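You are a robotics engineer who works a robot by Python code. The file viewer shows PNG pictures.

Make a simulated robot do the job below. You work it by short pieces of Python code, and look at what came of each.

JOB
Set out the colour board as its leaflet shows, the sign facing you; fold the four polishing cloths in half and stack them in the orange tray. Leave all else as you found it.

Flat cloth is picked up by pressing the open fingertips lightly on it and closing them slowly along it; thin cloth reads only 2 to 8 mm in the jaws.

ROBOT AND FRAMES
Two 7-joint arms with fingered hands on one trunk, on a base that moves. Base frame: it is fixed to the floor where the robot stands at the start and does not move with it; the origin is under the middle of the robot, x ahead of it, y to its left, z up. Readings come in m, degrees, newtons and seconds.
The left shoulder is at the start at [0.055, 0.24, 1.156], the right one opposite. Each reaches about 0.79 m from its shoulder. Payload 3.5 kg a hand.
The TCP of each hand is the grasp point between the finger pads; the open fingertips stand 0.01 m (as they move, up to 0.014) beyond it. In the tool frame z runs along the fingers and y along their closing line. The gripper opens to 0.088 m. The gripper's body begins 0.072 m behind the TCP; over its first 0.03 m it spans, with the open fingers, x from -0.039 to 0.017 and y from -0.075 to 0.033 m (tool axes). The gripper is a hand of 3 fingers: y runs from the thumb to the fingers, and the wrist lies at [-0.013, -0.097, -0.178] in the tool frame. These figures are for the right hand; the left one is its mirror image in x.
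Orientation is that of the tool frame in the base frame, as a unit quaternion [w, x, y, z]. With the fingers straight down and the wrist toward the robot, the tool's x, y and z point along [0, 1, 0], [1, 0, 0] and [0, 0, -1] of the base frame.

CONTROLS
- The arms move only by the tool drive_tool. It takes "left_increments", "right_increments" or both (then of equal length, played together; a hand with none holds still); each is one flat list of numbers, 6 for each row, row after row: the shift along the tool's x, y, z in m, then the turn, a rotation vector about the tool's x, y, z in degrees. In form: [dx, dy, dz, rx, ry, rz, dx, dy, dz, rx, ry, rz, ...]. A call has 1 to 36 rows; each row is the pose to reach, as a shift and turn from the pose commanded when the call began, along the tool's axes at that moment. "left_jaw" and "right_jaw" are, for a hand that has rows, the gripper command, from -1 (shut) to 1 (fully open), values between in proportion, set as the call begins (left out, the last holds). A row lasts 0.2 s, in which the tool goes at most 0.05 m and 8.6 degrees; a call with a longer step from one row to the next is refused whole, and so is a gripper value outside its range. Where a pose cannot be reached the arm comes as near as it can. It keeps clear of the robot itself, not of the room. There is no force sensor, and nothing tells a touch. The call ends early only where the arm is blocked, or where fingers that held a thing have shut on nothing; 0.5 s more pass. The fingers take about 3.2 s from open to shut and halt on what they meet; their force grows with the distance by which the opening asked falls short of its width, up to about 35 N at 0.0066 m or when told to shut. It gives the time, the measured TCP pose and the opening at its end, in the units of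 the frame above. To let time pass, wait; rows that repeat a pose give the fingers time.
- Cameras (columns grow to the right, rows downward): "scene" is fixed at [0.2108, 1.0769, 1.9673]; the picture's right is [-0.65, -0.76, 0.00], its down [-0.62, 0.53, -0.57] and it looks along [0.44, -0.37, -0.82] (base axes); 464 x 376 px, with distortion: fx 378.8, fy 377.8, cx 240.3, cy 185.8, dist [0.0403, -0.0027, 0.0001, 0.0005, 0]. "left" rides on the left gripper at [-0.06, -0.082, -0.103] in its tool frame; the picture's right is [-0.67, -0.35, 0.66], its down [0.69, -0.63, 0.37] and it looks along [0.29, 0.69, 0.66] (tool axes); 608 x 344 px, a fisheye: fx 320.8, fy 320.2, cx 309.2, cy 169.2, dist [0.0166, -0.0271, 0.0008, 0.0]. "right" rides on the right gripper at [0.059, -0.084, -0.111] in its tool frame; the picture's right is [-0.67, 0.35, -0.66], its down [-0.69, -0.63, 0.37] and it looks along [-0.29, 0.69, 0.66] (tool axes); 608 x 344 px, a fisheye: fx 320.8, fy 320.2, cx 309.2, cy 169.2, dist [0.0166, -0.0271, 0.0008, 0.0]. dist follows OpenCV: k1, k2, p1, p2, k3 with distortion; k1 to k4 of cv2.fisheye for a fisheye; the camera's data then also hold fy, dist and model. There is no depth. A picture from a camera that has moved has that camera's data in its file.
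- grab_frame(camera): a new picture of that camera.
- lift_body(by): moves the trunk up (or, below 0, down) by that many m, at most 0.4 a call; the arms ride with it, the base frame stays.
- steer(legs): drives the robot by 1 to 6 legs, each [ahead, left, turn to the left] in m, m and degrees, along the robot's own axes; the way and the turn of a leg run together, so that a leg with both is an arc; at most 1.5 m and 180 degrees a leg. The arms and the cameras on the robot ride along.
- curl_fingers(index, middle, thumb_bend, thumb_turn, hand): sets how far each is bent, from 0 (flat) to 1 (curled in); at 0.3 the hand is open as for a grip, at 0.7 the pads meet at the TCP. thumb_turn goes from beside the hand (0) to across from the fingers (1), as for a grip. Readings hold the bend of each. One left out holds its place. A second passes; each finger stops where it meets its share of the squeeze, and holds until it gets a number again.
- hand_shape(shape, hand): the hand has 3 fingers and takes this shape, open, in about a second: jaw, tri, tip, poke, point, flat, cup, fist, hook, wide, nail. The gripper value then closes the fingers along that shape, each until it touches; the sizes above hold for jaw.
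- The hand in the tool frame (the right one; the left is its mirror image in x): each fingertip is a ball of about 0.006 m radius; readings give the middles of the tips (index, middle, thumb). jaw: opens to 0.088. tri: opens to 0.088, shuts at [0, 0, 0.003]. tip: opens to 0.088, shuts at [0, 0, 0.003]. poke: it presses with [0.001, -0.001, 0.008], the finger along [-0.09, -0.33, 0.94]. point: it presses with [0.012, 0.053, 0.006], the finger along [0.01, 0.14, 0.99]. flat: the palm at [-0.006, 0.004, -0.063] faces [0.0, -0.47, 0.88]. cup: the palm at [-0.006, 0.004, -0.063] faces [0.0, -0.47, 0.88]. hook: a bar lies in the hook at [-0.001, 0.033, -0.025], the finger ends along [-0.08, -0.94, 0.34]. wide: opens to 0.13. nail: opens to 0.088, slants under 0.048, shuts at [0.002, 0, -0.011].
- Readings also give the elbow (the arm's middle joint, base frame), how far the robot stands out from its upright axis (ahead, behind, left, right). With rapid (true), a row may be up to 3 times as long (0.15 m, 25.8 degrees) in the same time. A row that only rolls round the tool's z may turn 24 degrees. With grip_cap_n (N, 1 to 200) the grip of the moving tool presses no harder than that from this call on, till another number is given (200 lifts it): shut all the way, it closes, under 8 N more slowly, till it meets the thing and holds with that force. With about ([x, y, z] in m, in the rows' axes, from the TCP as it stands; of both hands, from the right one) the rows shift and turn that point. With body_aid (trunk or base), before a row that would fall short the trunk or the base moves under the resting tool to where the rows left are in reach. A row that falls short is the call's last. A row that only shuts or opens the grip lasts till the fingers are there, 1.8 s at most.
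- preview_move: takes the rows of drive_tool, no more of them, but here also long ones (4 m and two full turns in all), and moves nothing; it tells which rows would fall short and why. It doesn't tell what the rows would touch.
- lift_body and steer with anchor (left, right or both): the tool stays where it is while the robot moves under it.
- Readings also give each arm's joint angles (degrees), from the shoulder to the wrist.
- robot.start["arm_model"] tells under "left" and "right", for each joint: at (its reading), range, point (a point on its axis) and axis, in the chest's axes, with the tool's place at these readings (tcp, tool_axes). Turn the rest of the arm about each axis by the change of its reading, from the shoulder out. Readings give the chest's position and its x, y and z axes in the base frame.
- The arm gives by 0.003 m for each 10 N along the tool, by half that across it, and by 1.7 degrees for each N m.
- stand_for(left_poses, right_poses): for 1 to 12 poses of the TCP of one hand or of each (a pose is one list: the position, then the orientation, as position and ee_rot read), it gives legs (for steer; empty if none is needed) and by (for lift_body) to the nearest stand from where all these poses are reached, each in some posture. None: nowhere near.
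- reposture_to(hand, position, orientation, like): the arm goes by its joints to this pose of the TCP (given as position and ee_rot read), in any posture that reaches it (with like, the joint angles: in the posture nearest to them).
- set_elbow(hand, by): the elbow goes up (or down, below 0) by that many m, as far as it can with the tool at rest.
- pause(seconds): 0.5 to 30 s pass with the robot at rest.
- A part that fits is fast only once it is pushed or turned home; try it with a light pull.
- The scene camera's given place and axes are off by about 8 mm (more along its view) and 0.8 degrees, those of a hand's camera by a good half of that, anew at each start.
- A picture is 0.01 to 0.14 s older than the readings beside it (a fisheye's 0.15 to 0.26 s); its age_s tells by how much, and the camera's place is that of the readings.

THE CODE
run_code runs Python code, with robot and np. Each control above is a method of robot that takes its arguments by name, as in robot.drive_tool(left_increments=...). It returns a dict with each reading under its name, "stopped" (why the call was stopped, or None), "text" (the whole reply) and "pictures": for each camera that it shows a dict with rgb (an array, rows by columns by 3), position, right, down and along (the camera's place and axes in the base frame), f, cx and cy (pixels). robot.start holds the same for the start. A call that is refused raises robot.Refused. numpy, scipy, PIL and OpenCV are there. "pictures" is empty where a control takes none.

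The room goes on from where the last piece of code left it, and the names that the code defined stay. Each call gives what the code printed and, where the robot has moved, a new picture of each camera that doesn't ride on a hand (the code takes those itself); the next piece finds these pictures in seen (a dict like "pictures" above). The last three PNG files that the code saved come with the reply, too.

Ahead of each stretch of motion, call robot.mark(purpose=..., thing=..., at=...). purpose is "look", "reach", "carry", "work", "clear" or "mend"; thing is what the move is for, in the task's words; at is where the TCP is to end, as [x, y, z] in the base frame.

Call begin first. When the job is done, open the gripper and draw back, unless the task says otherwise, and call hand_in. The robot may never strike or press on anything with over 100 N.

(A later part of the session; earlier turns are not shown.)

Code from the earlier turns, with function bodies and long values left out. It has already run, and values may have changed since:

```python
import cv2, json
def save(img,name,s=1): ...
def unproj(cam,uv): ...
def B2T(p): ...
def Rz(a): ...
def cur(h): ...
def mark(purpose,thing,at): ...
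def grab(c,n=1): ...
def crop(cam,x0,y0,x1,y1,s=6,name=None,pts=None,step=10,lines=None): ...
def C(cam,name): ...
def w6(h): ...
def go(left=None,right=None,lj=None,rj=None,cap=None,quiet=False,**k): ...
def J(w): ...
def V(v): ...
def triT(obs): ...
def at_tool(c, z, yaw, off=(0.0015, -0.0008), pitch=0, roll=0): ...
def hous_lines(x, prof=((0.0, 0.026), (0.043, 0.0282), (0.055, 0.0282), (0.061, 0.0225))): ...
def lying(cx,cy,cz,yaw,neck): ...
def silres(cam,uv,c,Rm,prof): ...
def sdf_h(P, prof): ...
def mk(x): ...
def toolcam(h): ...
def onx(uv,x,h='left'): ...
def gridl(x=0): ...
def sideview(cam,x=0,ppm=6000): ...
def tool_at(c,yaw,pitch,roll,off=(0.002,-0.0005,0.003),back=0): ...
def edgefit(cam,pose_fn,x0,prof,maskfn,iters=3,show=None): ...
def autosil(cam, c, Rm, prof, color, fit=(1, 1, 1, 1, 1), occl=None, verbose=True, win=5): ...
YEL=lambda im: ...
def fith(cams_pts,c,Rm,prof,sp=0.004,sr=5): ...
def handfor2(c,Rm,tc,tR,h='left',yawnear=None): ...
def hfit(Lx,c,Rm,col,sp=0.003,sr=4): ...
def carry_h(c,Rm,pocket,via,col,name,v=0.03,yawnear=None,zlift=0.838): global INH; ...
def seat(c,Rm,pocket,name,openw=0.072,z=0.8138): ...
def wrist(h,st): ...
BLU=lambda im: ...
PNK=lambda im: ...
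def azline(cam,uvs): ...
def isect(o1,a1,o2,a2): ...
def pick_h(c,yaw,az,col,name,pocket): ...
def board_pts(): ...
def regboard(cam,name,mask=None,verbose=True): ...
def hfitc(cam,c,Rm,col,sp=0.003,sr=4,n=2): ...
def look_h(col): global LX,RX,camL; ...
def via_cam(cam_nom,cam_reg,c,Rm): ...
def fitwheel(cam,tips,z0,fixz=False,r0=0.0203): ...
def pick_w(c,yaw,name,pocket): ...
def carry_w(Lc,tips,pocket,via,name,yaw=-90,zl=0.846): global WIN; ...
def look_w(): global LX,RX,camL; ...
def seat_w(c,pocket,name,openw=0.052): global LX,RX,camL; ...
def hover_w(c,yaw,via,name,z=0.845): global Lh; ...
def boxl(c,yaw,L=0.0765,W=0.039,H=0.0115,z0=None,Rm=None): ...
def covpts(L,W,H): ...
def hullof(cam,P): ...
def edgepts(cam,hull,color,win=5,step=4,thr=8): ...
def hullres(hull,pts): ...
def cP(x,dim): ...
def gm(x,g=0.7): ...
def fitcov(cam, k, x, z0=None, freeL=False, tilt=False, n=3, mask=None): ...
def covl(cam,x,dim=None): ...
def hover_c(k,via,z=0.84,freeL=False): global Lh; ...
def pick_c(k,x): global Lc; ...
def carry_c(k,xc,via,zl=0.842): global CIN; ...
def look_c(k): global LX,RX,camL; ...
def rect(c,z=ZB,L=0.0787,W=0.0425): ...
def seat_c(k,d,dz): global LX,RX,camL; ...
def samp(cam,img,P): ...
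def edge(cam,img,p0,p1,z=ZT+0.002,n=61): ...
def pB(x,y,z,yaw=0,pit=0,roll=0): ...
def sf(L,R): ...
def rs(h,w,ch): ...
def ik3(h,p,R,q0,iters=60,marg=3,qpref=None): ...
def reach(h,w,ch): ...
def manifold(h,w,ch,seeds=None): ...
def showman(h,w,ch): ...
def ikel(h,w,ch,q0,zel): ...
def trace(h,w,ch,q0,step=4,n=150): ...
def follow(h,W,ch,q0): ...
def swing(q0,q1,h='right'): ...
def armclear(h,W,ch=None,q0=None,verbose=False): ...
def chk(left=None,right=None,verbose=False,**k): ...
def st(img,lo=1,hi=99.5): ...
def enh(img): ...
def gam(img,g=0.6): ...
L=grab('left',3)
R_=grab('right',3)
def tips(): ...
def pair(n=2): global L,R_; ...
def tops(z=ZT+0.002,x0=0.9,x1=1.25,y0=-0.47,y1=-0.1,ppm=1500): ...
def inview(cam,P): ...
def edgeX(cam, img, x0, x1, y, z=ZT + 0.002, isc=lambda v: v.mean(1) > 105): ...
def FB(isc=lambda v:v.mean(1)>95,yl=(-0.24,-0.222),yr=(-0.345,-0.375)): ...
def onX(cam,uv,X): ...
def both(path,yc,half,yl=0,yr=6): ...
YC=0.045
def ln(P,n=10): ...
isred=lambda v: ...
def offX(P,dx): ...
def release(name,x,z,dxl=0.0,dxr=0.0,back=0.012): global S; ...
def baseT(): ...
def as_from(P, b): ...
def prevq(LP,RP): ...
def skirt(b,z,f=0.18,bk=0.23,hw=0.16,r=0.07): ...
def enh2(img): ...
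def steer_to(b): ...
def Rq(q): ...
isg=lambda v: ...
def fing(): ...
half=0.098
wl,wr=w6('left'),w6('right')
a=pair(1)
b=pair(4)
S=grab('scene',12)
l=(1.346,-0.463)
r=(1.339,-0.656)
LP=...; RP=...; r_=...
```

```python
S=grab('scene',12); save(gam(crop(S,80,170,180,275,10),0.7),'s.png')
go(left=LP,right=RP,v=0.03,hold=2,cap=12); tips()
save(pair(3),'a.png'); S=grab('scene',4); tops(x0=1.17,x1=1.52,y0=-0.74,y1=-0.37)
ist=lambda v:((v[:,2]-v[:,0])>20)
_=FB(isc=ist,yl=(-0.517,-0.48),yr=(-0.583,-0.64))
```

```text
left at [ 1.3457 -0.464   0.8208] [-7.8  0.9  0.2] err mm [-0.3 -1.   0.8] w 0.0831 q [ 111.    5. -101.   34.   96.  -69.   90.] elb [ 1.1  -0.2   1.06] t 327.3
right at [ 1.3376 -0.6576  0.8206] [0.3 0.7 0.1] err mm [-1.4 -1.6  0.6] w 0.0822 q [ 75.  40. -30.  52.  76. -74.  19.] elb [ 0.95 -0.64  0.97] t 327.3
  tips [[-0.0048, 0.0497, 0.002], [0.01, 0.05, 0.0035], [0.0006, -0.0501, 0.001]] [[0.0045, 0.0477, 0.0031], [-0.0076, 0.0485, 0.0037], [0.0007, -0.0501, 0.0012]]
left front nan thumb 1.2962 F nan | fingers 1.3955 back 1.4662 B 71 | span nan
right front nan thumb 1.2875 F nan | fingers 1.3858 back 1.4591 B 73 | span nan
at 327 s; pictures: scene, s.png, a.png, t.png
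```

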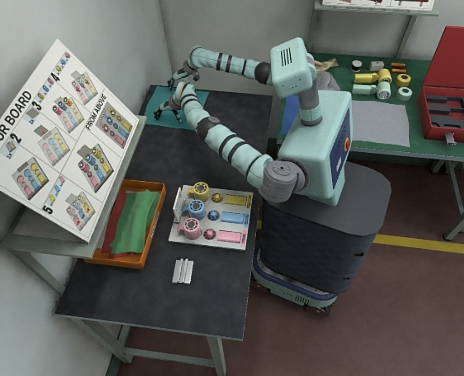

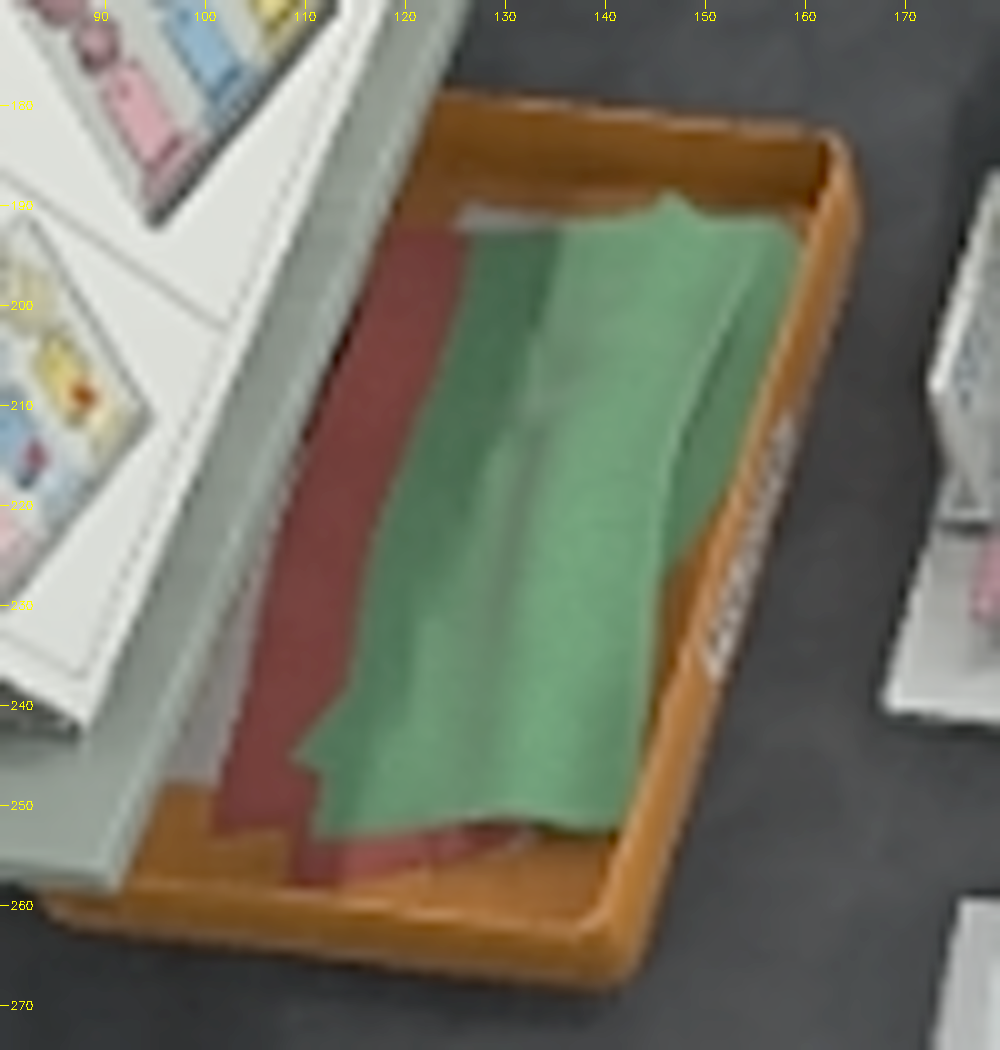

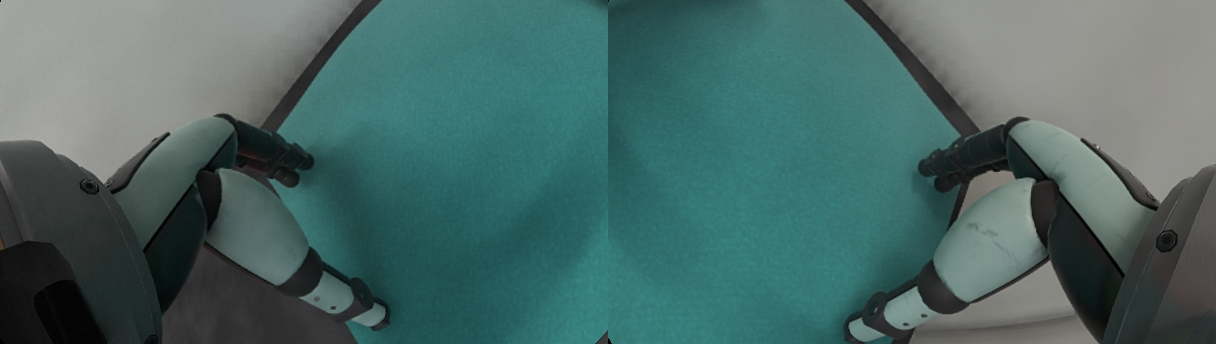

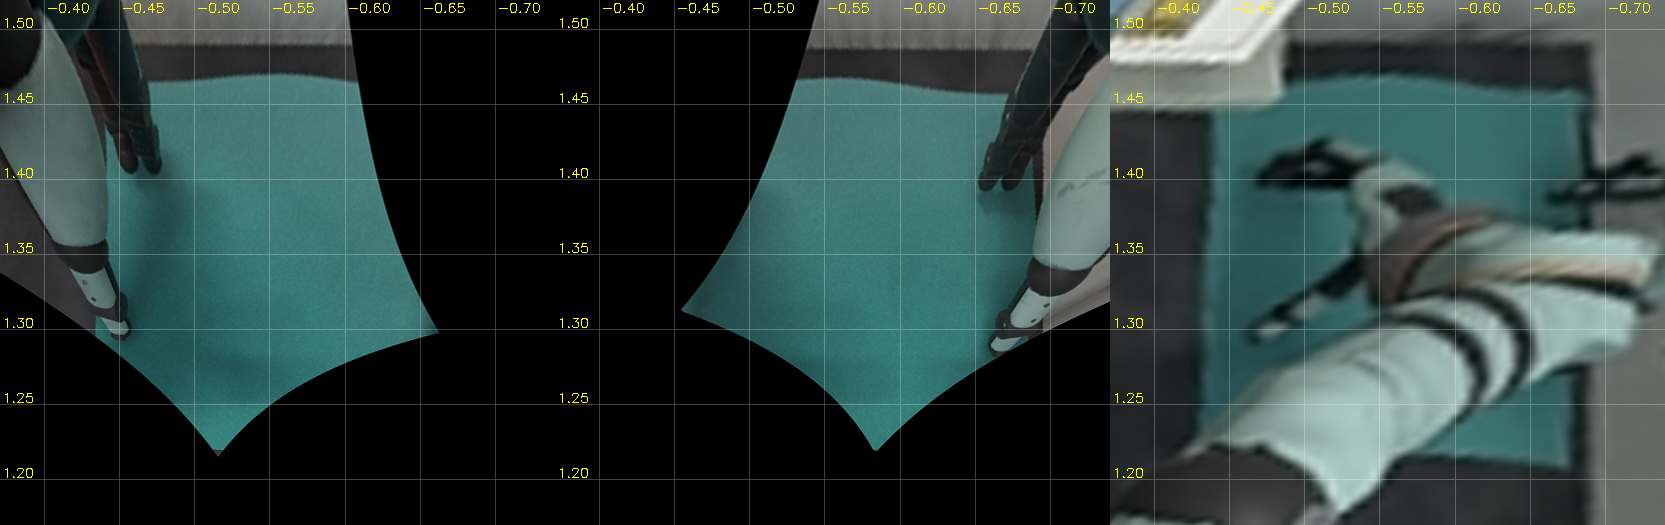

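```python
l=(1.346,-0.463); r=(1.340,-0.654)
go(left=[l+(0.8078,)],right=[r+(0.8078,)],v=0.004,smooth=False); tips()
mark('work','teal polishing cloth',l+(0.809,))
go(left=[l+(0.8082,)],right=[r+(0.8082,)],lj=-1,rj=-1,cap=12,v=0.0001,smooth=False,hold=12); tips()
pair(3); _=FB(isc=ist,yl=(-0.505,-0.48),yr=(-0.598,-0.64)); S=grab('scene',4); tops(x0=1.17,x1=1.52,y0=-0.74,y1=-0.37)
save(gam(np.hstack([crop(L,280,160,420,300,5),crop(R_,210,160,350,300,5)]),0.8),'h.png')
```

```text
left at [ 1.3444 -0.4637  0.8099] [-7.8  1.   0.1] err mm [-1.6 -0.7  2.1] w 0.0828 q [ 109.    4. -101.   32.   95.  -68.   90.] elb [ 1.09 -0.2   1.05] t 328.6
right at [ 1.3387 -0.6557  0.8097] [ 0.1  1.  -0. ] err mm [-1.3 -1.7  1.9] w 0.0822 q [ 74.  39. -30.  51.  75. -72.  18.] elb [ 0.95 -0.64  0.96] t 328.6
  tips [[-0.0048, 0.0497, 0.002], [0.01, 0.05, 0.0035], [0.0006, -0.0501, 0.001]] [[0.0045, 0.0477, 0.0031], [-0.0101, 0.049, 0.0034], [-0.0006, -0.05, 0.001]]
left at [ 1.3447 -0.4639  0.8106] [-7.8  0.9  0.2] err mm [-1.3 -0.9  2.4] w 0.005 q [ 109.    4. -101.   32.   95.  -68.   90.] elb [ 1.09 -0.2   1.05] t 335.5
right at [ 1.3393 -0.6553  0.8111] [0.3 0.9 0. ] err mm [-0.7 -1.3  2.9] w 0.0068 q [ 75.  39. -30.  51.  75. -72.  18.] elb [ 0.95 -0.64  0.96] t 335.5
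  tips [[-0.0058, 0.0012, 0.0035], [0.0087, 0.013, 0.0021], [0.0022, -0.0078, 0.0014]] [[0.0045, 0.0155, 0.0019], [-0.0091, 0.0061, 0.0027], [0.0026, 0.005, -0.0008]]
left front 1.2447 thumb 1.3373 F 93 | fingers 1.3520 back 1.4447 B 93 | span 200
right front 1.2418 thumb 1.3443 F 102 | fingers 1.3502 back 1.4323 B 82 | span 190
at 336 s; pictures: scene, t.png, h.png
```

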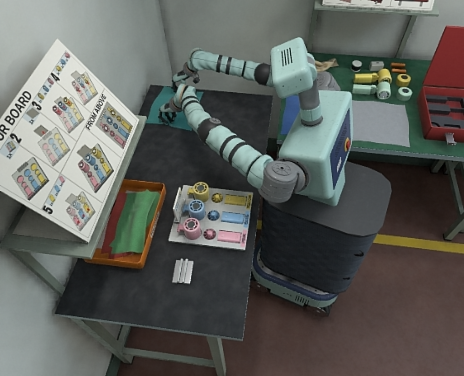

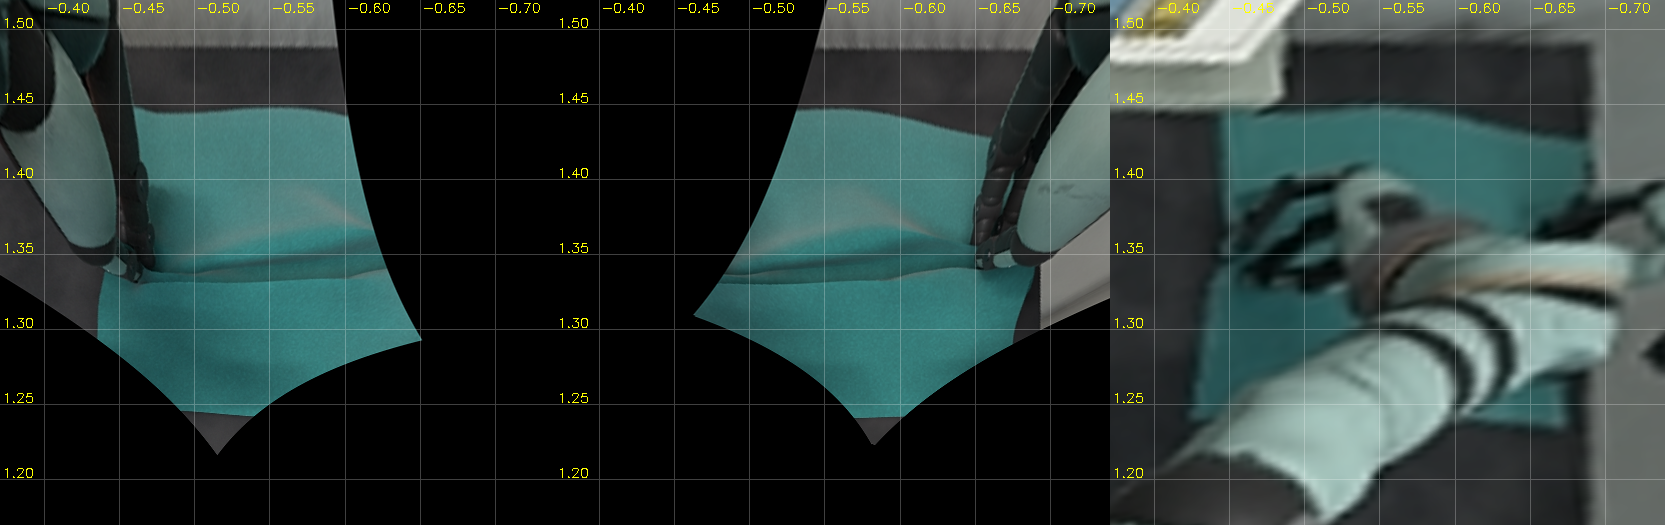

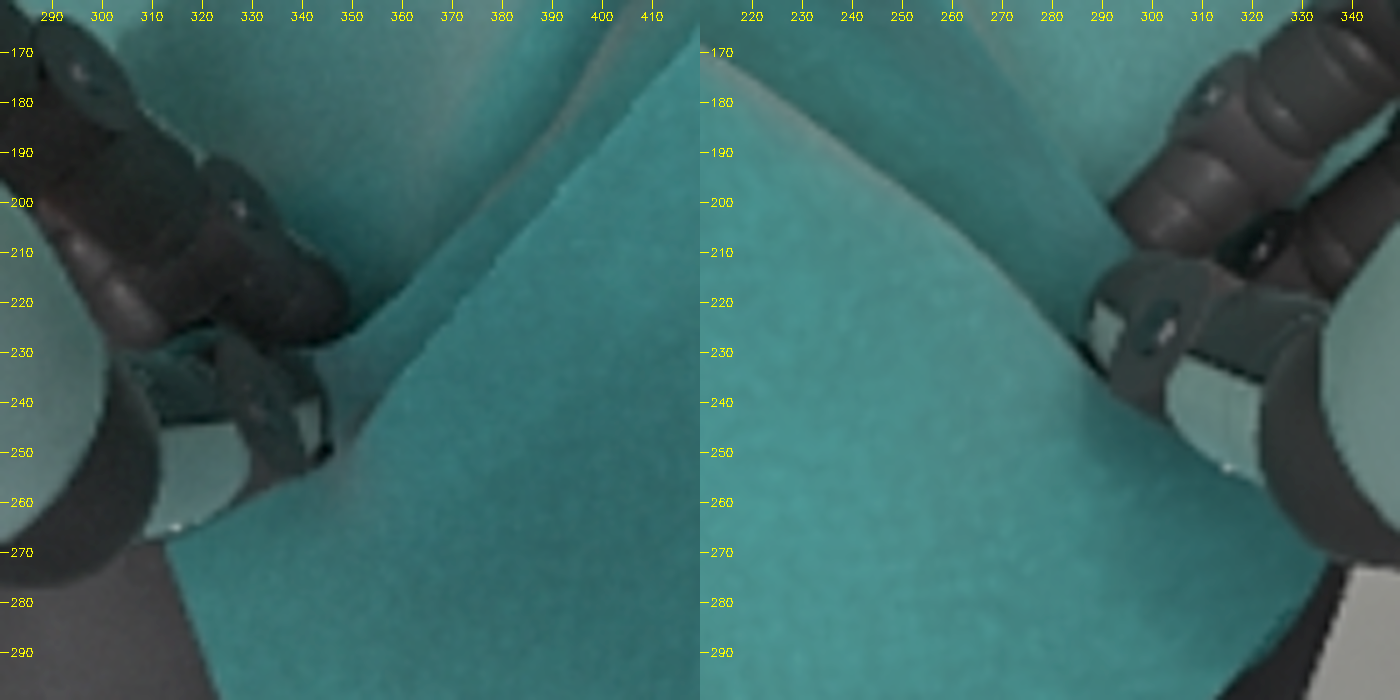

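```python
go(left=[l+(0.817,V(0.003)),l+(0.832,V(0.006))],right=[r+(0.817,V(0.003)),r+(0.832,V(0.006))],hold=1,cap=10); tips()
save(pair(3),'a.png'); S=grab('scene',4); tops(x0=1.17,x1=1.52,y0=-0.74,y1=-0.37)
_=FB(isc=ist,yl=(-0.505,-0.49),yr=(-0.598,-0.63)); save(gam(np.hstack([crop(L,280,160,420,300,5),crop(R_,210,160,350,300,5)]),0.8),'h.png')
```

```text
left at [ 1.3451 -0.4637  0.8336] [-7.8  0.9  0.2] err mm [-0.9 -0.7  1.6] w 0.0062 q [112.   7. -99.  36.  96. -70.  91.] elb [ 1.1  -0.19  1.07] t 337.4
right at [ 1.339  -0.6554  0.8329] [0.3 0.7 0.1] err mm [-1.  -1.4  0.9] w 0.0025 q [ 76.  40. -29.  53.  76. -76.  20.] elb [ 0.95 -0.64  0.97] t 337.4
  tips [[-0.0023, 0.0025, 0.0032], [0.0087, 0.013, 0.0021], [0.0049, -0.0076, 0.0013]] [[0.0048, 0.0171, 0.0013], [-0.0094, 0.0, 0.0037], [0.0033, 0.0064, -0.0013]]
left front 1.2486 thumb 1.3383 F 90 | fingers 1.3533 back 1.4456 B 92 | span 197
right front 1.2425 thumb 1.3454 F 103 | fingers 1.3476 back 1.4285 B 81 | span 186
at 337 s; pictures: scene, a.png, t.png, h.png
```

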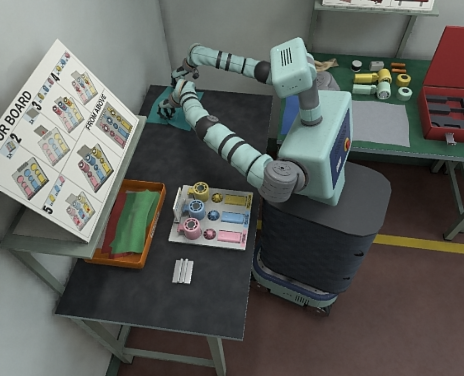

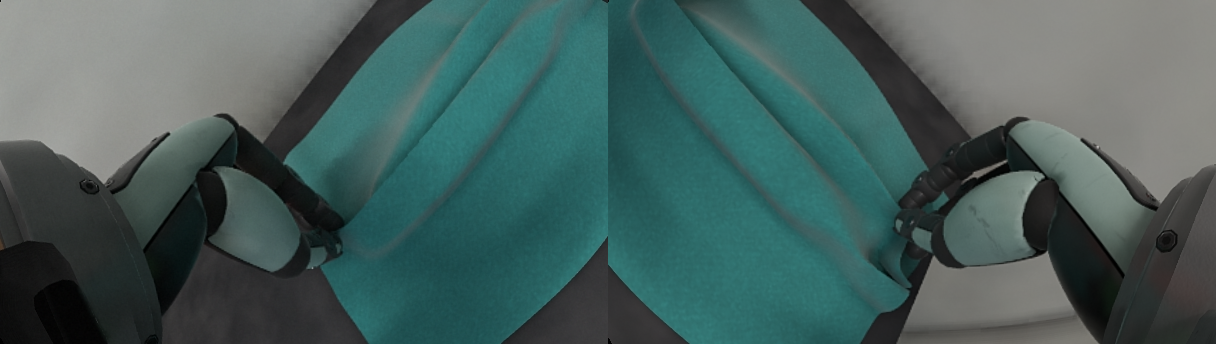

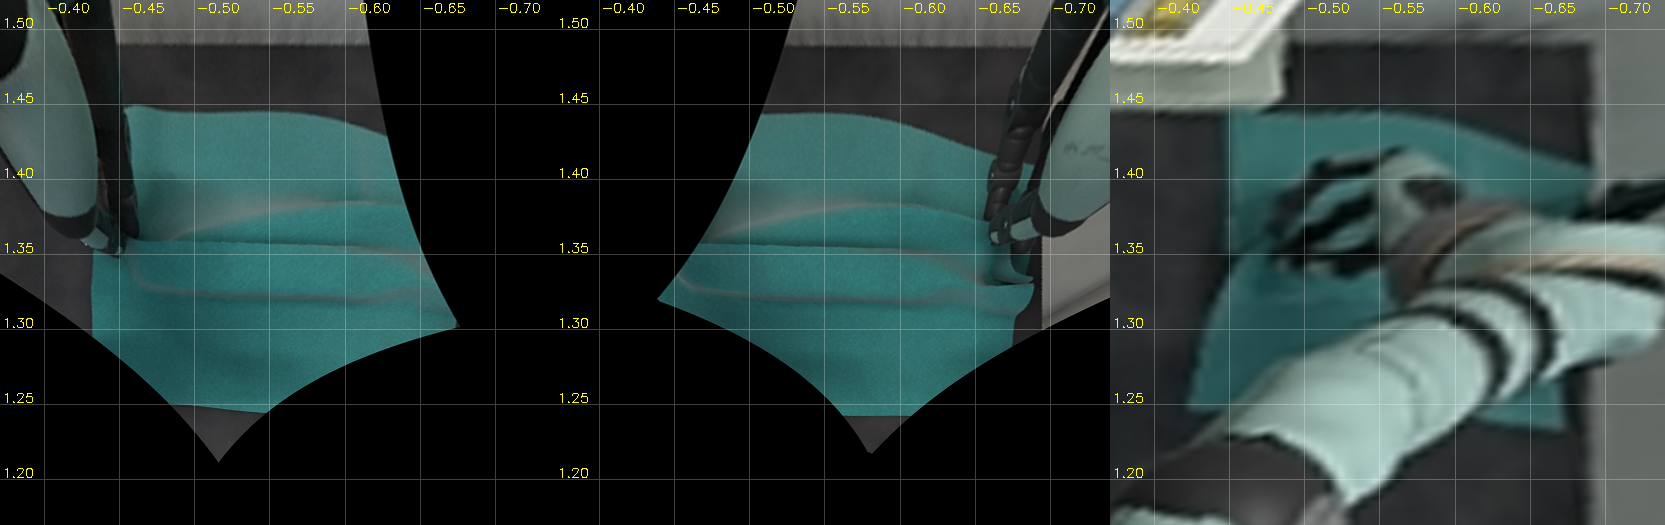

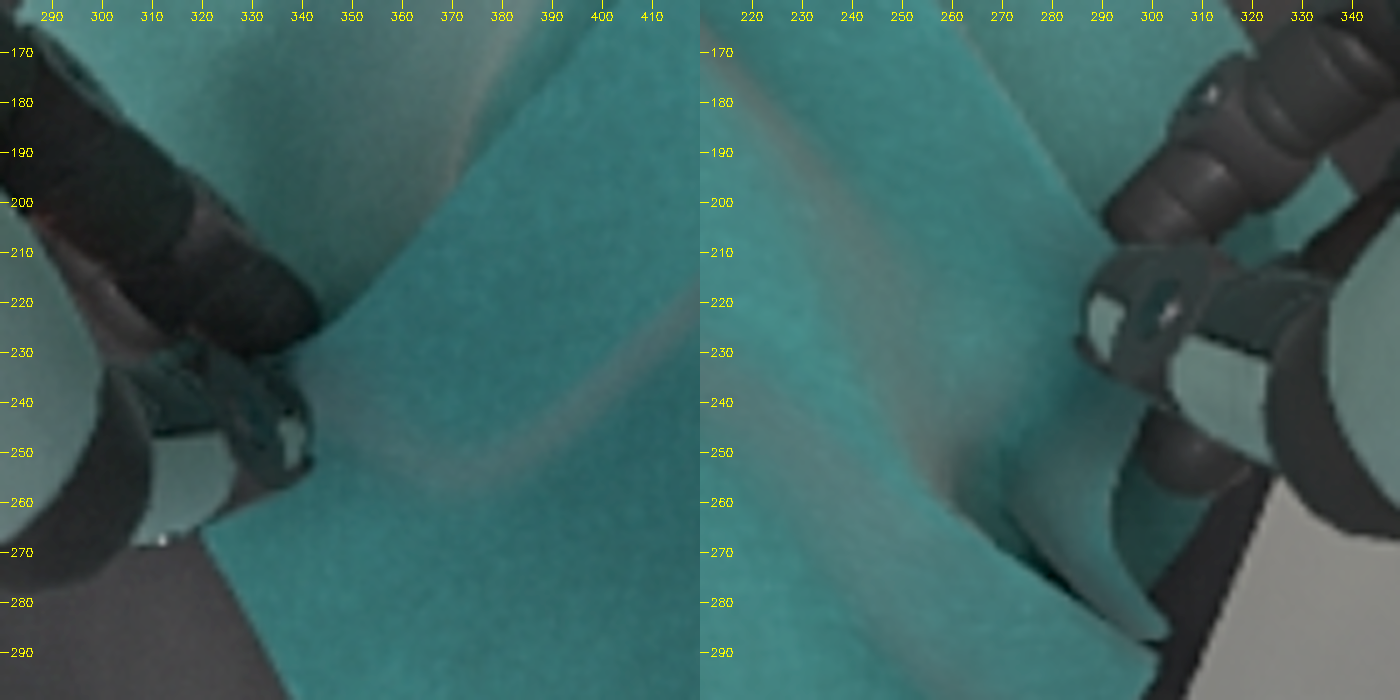

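```python
mark('mend','teal polishing cloth',(1.352,-0.654,0.809))
go(right=[(1.349,-0.654,0.82)],v=0.006,smooth=False,quiet=True)
go(right=[(1.337,-0.654,0.825)],rj=J(0.058),v=0.0016,smooth=False,hold=1); tips()
pair(3); S=grab('scene',4); tops(x0=1.17,x1=1.52,y0=-0.74,y1=-0.37); save(gam(crop(R_,150,100,400,344,4),0.8),'h.png')
_=FB(isc=ist,yl=(-0.505,-0.49),yr=(-0.598,-0.64))
```

```text
right at [ 1.3361 -0.6551  0.8251] [0.3 0.7 0.1] err mm [-0.9 -1.1  0.1] w 0.0598 q [ 75.  40. -29.  54.  76. -75.  20.] elb [ 0.95 -0.64  0.97] t 340.3
  tips [[-0.0023, 0.0025, 0.0032], [0.0087, 0.013, 0.0021], [0.0049, -0.0076, 0.0013]] [[0.0058, 0.0352, 0.0039], [-0.0087, 0.0344, 0.0029], [-0.0001, -0.0344, 0.0031]]
left front 1.2476 thumb 1.3382 F 91 | fingers 1.3532 back 1.4456 B 92 | span 198
right front 1.2416 thumb 1.3018 F 60 | fingers 1.3710 back 1.4231 B 52 | span 181
at 340 s; pictures: scene, t.png, h.png
```

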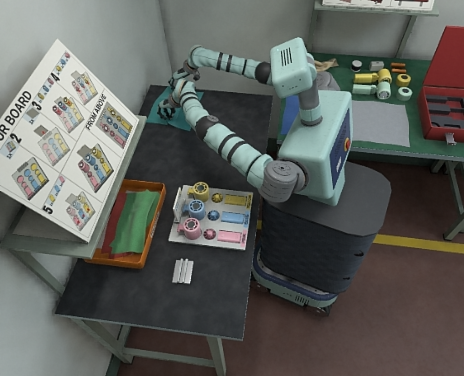

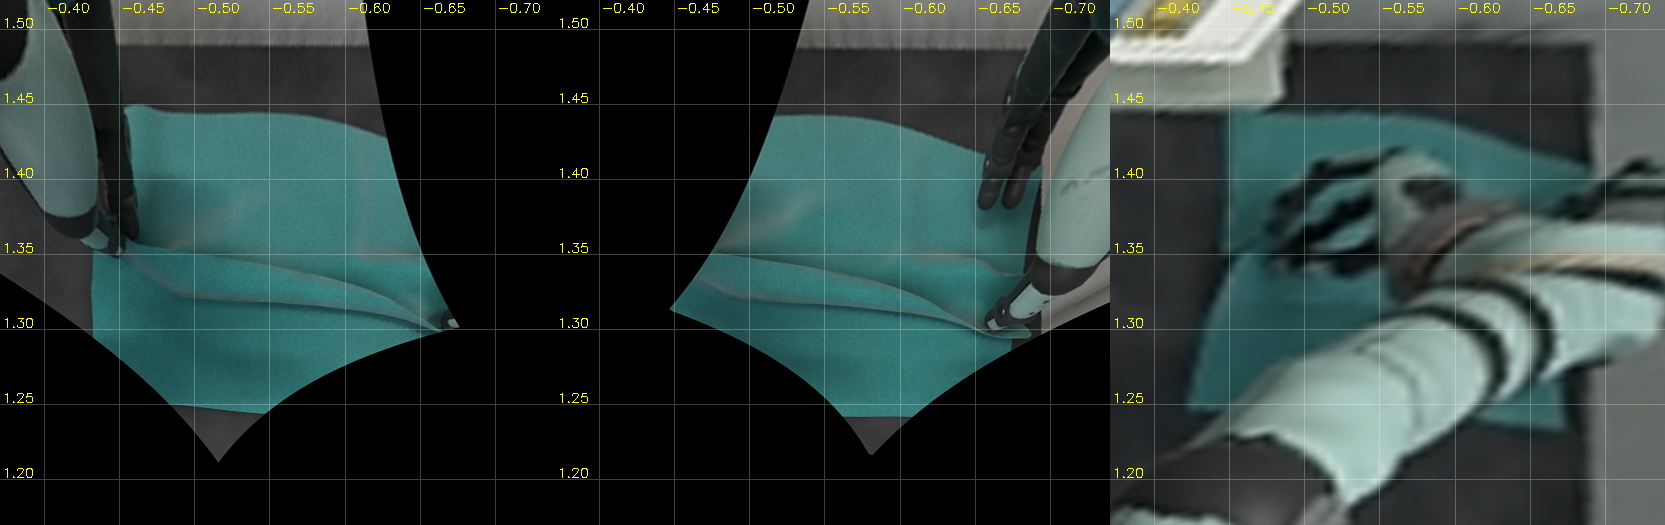

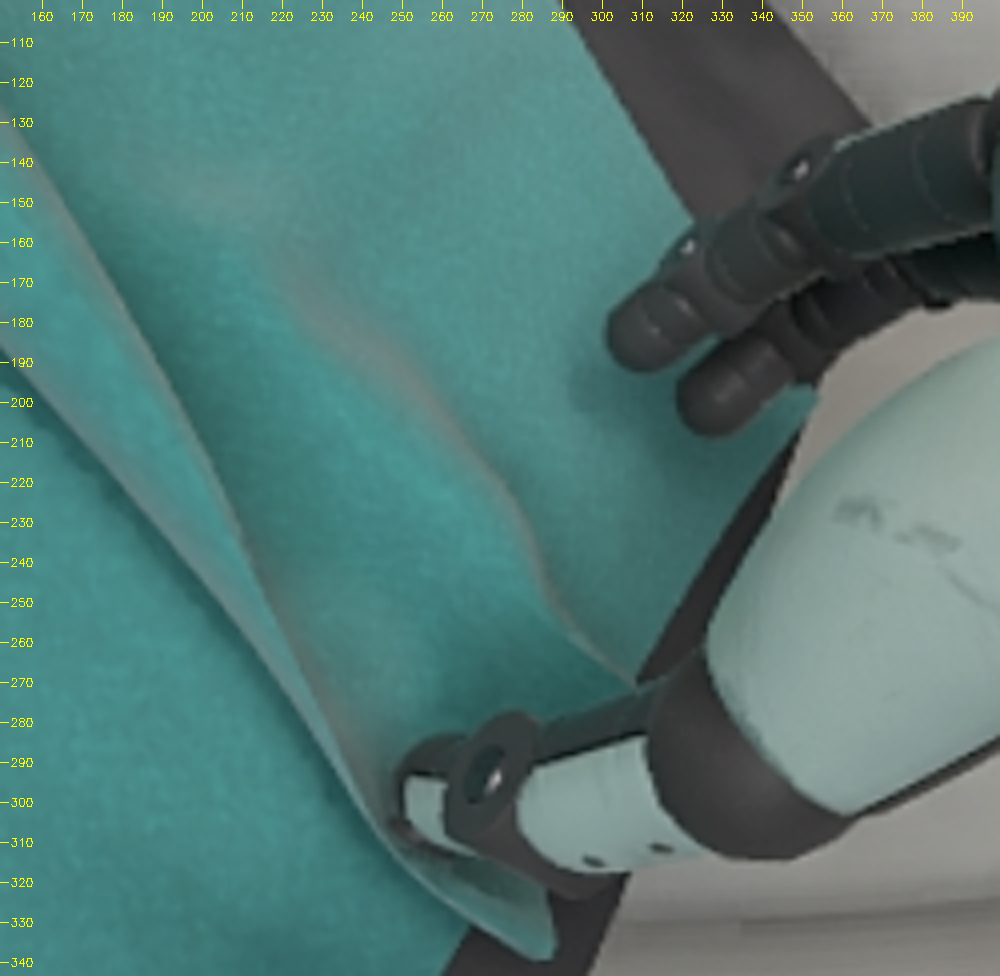

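```python
RP=[(1.342,-0.654,0.815,V(0.005)),(1.343,-0.654,0.8078,V(0.003)),(1.385,-0.653,0.8078,V(0.006))]
r_=chk(right=RP+[(1.385,-0.653,0.835),(1.35,-0.654,0.835)])
if 'every row' in r_['text']:
    go(right=RP,smooth=False); tips()
    go(right=[(1.384,-0.653,0.833,V(0.01))],smooth=False,quiet=True)
    go(right=[(1.35,-0.654,0.833)],rj=1,v=0.007,hold=1); tips()
    pair(3); S=grab('scene',4); tops(x0=1.17,x1=1.52,y0=-0.74,y1=-0.37); save(gam(crop(R_,150,100,400,344,4),0.8),'h.png')
    _=FB(isc=ist,yl=(-0.505,-0.49),yr=(-0.59,-0.64))
```

```text
right {'sign': (0.492, 'upper', 12), 'hous': (0.422, 'upper', 10), 'shelf': (0.443, 'upper', 12), 'table': (0.055, 'knuckle', 5)} maxerr 0.0204 elbow zmin 0.963
15 rows: right hand would fall short: row 12 (row 12: the arm is stretched; short by 0.007 m and 0.0 degrees; another posture of the arm reaches the last pose; with body_aid the robot looks for a place from which the rows are in reach)
right
at 340 s; pictures: scene
```

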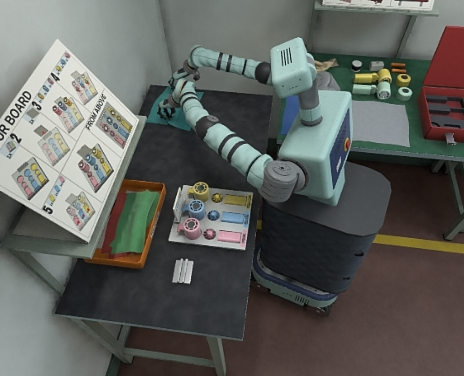

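```python
RP=[(1.339,-0.654,0.815,V(0.005)),(1.34,-0.654,0.8078,V(0.003)),(1.373,-0.652,0.8078,V(0.005))]
r_=chk(right=RP+[(1.372,-0.652,0.835),(1.35,-0.654,0.835)])
if 'every row' in r_['text']:
    go(right=RP,smooth=False); tips()
    go(right=[(1.371,-0.652,0.833,V(0.01))],smooth=False,quiet=True)
    go(right=[(1.345,-0.654,0.833)],rj=1,v=0.007,hold=1); tips()
    pair(3); S=grab('scene',4); tops(x0=1.17,x1=1.52,y0=-0.74,y1=-0.37); save(gam(crop(R_,150,100,400,344,4),0.8),'h.png')
    _=FB(isc=ist,yl=(-0.505,-0.49),yr=(-0.59,-0.64))
```

```text
right {'sign': (0.515, 'cam', 0), 'hous': (0.443, 'upper', 10), 'shelf': (0.456, 'cam', 13), 'table': (0.055, 'knuckle', 5)} maxerr 0.0001 elbow zmin 0.961
14 rows: every row is in reach
right 
right at [ 1.3723 -0.6541  0.8106] [0.1 0.5 0.1] err mm [-0.7 -2.1  2.8] w 0.045 q [ 86.  30. -29.  25.  74. -65.   4.] elb [ 0.99 -0.59  1.  ] t 343.2
  tips [[-0.0023, 0.0025, 0.0032], [0.0087, 0.013, 0.0021], [0.0049, -0.0076, 0.0013]] [[0.0049, 0.024, 0.0026], [-0.0093, 0.0259, 0.0035], [-0.0002, -0.0332, 0.003]]
right at [ 1.3445 -0.6552  0.8334] [0.3 0.7 0.1] err mm [-0.5 -1.2  0.4] w 0.0825 q [ 77.  39. -28.  50.  75. -76.  19.] elb [ 0.96 -0.63  0.97] t 346.7
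  tips [[-0.0023, 0.0025, 0.0032], [0.0087, 0.013, 0.0021], [0.0049, -0.0076, 0.0013]] [[0.0046, 0.0491, 0.0026], [-0.0091, 0.0503, 0.0033], [0.0005, -0.0498, 0.0001]]
left front 1.2486 thumb 1.3382 F 90 | fingers 1.3532 back 1.4451 B 92 | span 196
right front 1.2450 thumb 1.2947 F 50 | fingers 1.3942 back 1.4335 B 39 | span 188
at 347 s; pictures: scene, t.png, h.png
```

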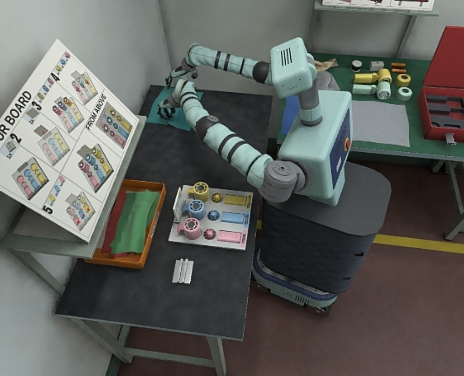

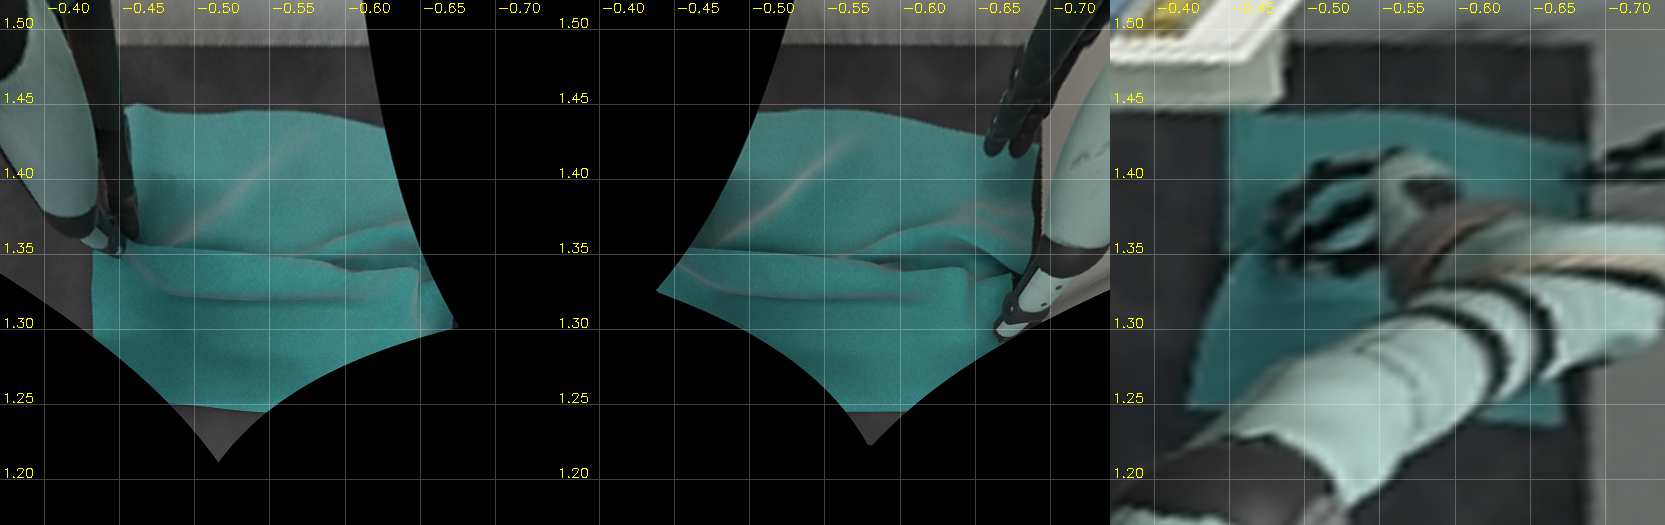

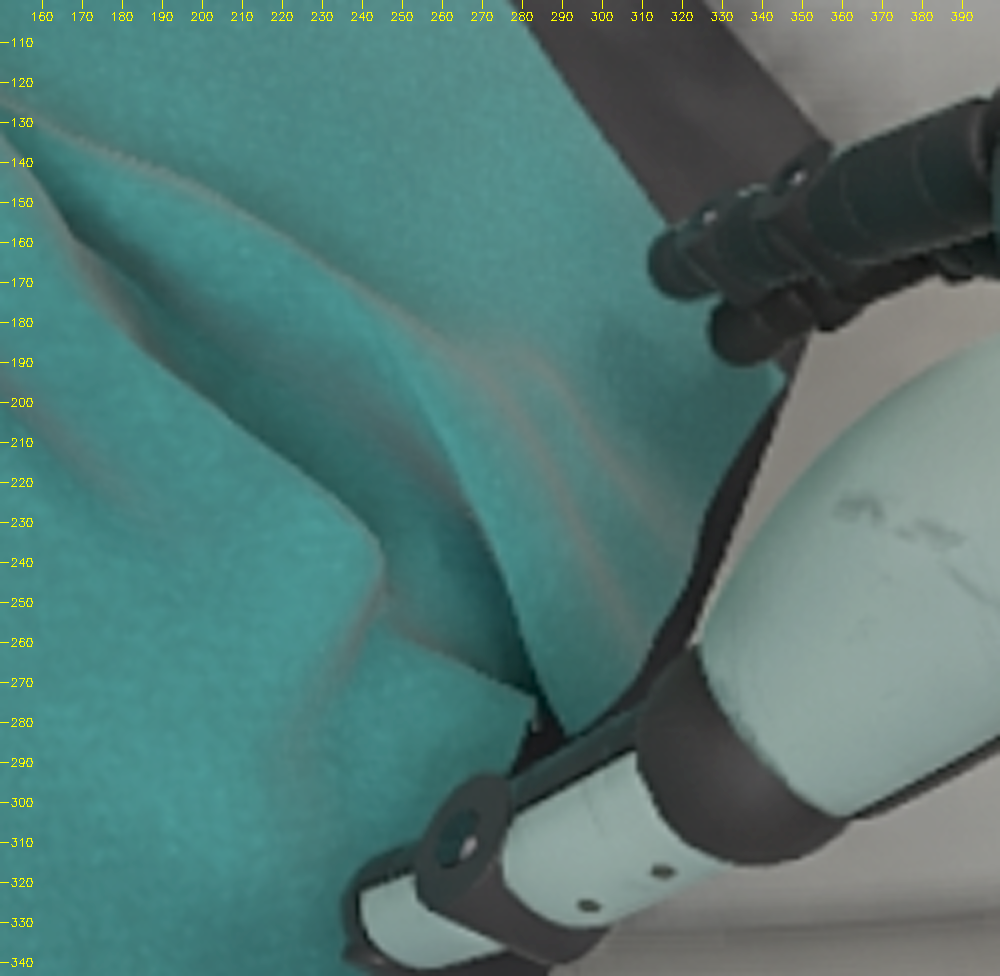

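```python
go(right=[(1.340,-0.651,0.828)],rj=J(0.054),v=0.0015,smooth=False,hold=1,quiet=True)
go(right=[(1.340,-0.651,0.815,V(0.006)),(1.340,-0.651,0.8088,V(0.003))],smooth=False); tips()
go(right=[(1.339,-0.651,0.809)],rj=-1,cap=12,v=0.001,smooth=False,hold=5); tips()
pair(3); _=FB(isc=ist,yl=(-0.505,-0.49),yr=(-0.598,-0.635)); S=grab('scene',4); tops(x0=1.17,x1=1.52,y0=-0.74,y1=-0.37)
save(gam(crop(R_,190,140,370,320,5),0.8),'h.png')
```

```text
right at [ 1.339  -0.6523  0.8105] [0.3 0.7 0.1] err mm [-1.  -1.3  1.7] w 0.0539 q [ 74.  38. -28.  52.  74. -73.  19.] elb [ 0.95 -0.63  0.96] t 349.5
  tips [[-0.0023, 0.0025, 0.0032], [0.0087, 0.013, 0.0021], [0.0049, -0.0076, 0.0013]] [[0.0047, 0.033, 0.004], [-0.0086, 0.0332, 0.003], [0.0, -0.0342, 0.0021]]
right at [ 1.3385 -0.652   0.8108] [ 0.3  0.8 -0. ] err mm [-0.5 -1.   1.8] w 0.005 q [ 74.  39. -28.  52.  74. -73.  19.] elb [ 0.95 -0.64  0.96] t 353.7
  tips [[-0.0023, 0.0025, 0.0032], [0.0087, 0.013, 0.0021], [0.0049, -0.0076, 0.0013]] [[0.005, 0.0095, 0.0018], [-0.0089, 0.0058, 0.0027], [-0.0002, -0.006, 0.0025]]
left front 1.2549 thumb 1.3381 F 83 | fingers 1.3531 back 1.4444 B 91 | span 189
right front 1.2605 thumb 1.3325 F 72 | fingers 1.3462 back 1.4140 B 68 | span 153
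at 354 s; pictures: scene, t.png, h.png
```

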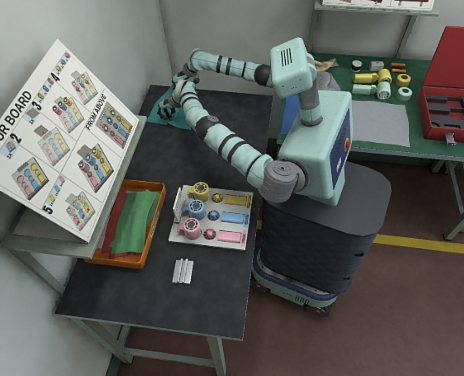

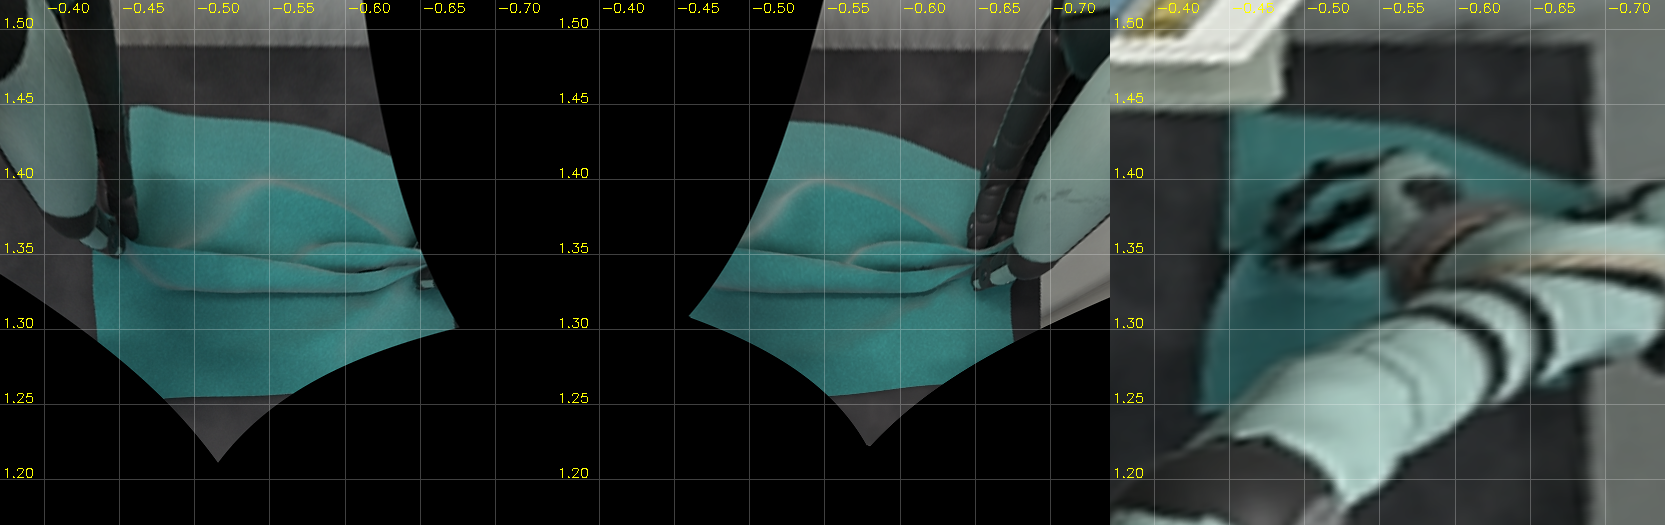

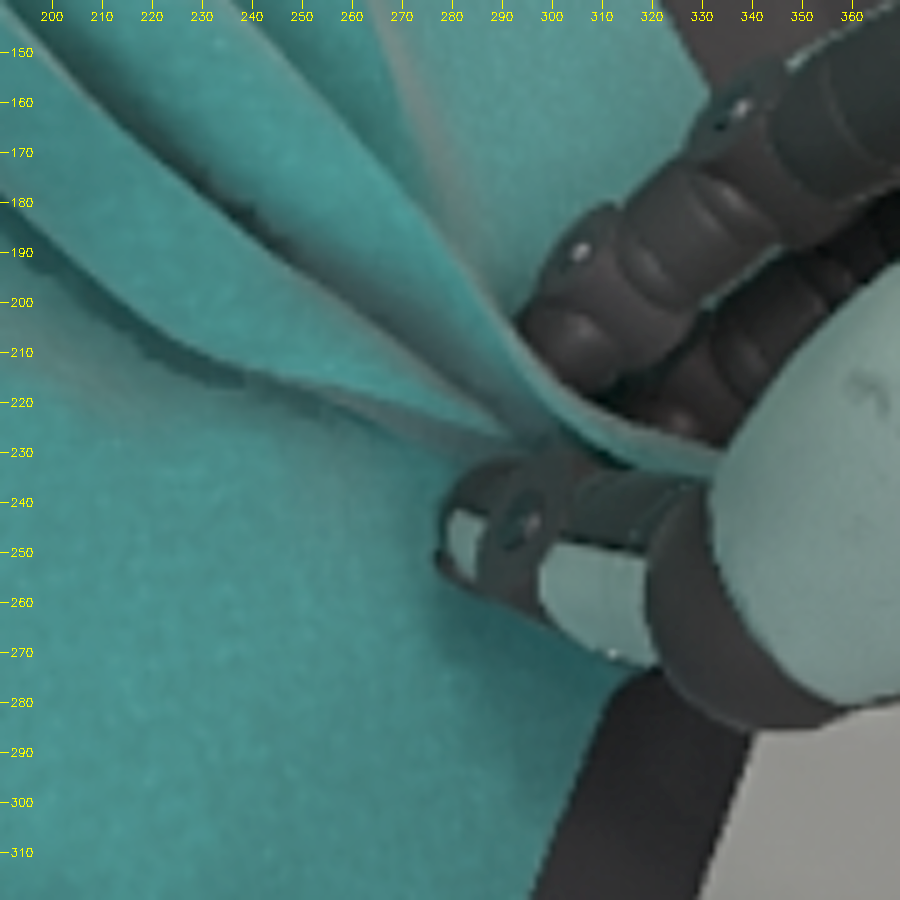

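```python
mark('work','teal polishing cloth',(1.27,-0.44,0.965))
LP=[(1.346,-0.463,0.834,-8,0.7,0,V(0.004)),(1.343,-0.462,0.85,-8,1,0,V(0.01)),(1.33,-0.458,0.90,-9,5,0,V(0.016)),(1.27,-0.44,0.965,-14,14,0,V(0.025))]
RP=[(1.339,-0.651,0.82,0,0.7,0,V(0.004)),(1.338,-0.653,0.85,0,1,0,V(0.01)),(1.315,-0.65,0.90,-2,5,0,V(0.016)),(1.228,-0.628,0.965,-8,14,0,V(0.025))]
r_=chk(left=LP,right=RP)
if 'every row' in r_['text']:
    go(left=LP,right=RP,cap=10,hold=2); tips()
    a=pair(4); S=grab('scene',8); save(cv2.resize(a,None,fx=1.4,fy=1.4),'a.png')
```

```text
left {'sign': (0.169, 'upper', 1), 'hous': (0.142, 'upper', 1), 'shelf': (0.11, 'upper', 10), 'table': (0.08, 'knuckle', 0)} maxerr 0.0002 elbow zmin 1.061
right {'sign': (0.495, 'cam', 14), 'hous': (0.446, 'cam', 14), 'shelf': (0.414, 'cam', 14), 'table': (0.06, 'knuckle', 0)} maxerr 0.0001 elbow zmin 0.959
15 rows: every row is in reach
left 
left at [ 1.2686 -0.4413  0.9654] [-13.8  13.9   0.3] err mm [-1.4 -1.3  0.4] w 0.0062 q [ 133.   26. -105.   83.   91.  -77.  120.] elb [ 1.1  -0.12  1.21] t 358.0
right at [ 1.2271 -0.6297  0.9654] [-8.  14.2 -0.1] err mm [-0.9 -1.7  0.4] w 0.0019 q [ 63.  62. -21. 105.  78. -90.  61.] elb [ 0.85 -0.72  0.99] t 358.0
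  tips [[-0.0023, 0.0025, 0.0032], [0.0087, 0.013, 0.0021], [0.0049, -0.0076, 0.0013]] [[0.0044, 0.0097, 0.0025], [-0.0094, 0.0062, 0.0041], [-0.0002, -0.006, 0.0025]]
at 358 s; pictures: scene, a.png
```

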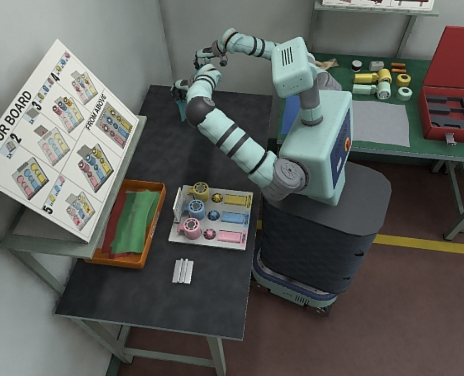

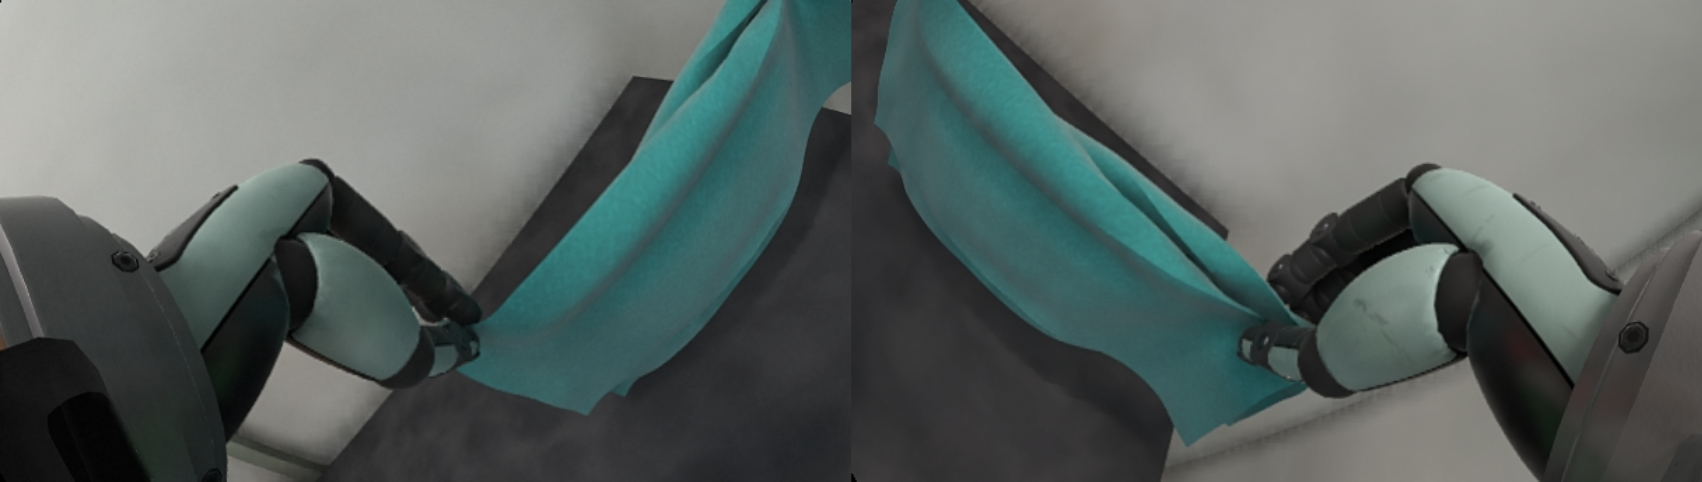

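```python
cl,cr=C(L,'left'),C(R_,'right')
print('front-left',triT([(cl,(420,296)),(cr,(17.5,88))]))
print('back-left',triT([(cl,(446,283)),(cr,(27,117))]))
save(gam(np.hstack([crop(L,380,200,520,344,5),crop(R_,0,50,100,194,5),crop(R_,200,200,340,344,5)]),0.7),'h.png')
print(cur('left')[0],cur('right')[0])
def onplane(cam,uv,p0,n):
    o=B2T(cam['position']); d=B2T(np.array(cam['position'])+unproj(cam,np.array([uv],float))[0])-o; return (o+d*((p0-o)@n)/(d@n)).round(3)
n=Rz(-12.4)@[1,0,0]; p0=cur('left')[0]
for off in(0,-0.01,-0.02): print(off,[onplane(cr,uv,p0+off*n,n).tolist() for uv in[(241,318),(268,304),(185,253),(130,228),(60,163)]])
```

```text
front-left (array([ 1.2767, -0.4279,  0.8478]), [[-0.7, -1.0], [-0.9, 0.7]])
back-left (array([ 1.2761, -0.4469,  0.8306]), [[-0.5, -0.6], [-0.6, 0.5]])
[ 1.2686 -0.4413  0.9654] [ 1.2271 -0.6297  0.9654]
0 [[1.22, -0.664, 0.876], [1.22, -0.661, 0.908], [1.233, -0.605, 0.89], [1.24, -0.57, 0.865], [1.255, -0.502, 0.849]]
-0.01 [[1.212, -0.654, 0.891], [1.212, -0.651, 0.921], [1.223, -0.6, 0.905], [1.23, -0.569, 0.881], [1.244, -0.506, 0.867]]
-0.02 [[1.203, -0.645, 0.907], [1.204, -0.642, 0.934], [1.214, -0.596, 0.919], [1.22, -0.567, 0.898], [1.233, -0.511, 0.885]]
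at 358 s; pictures: h.png
```

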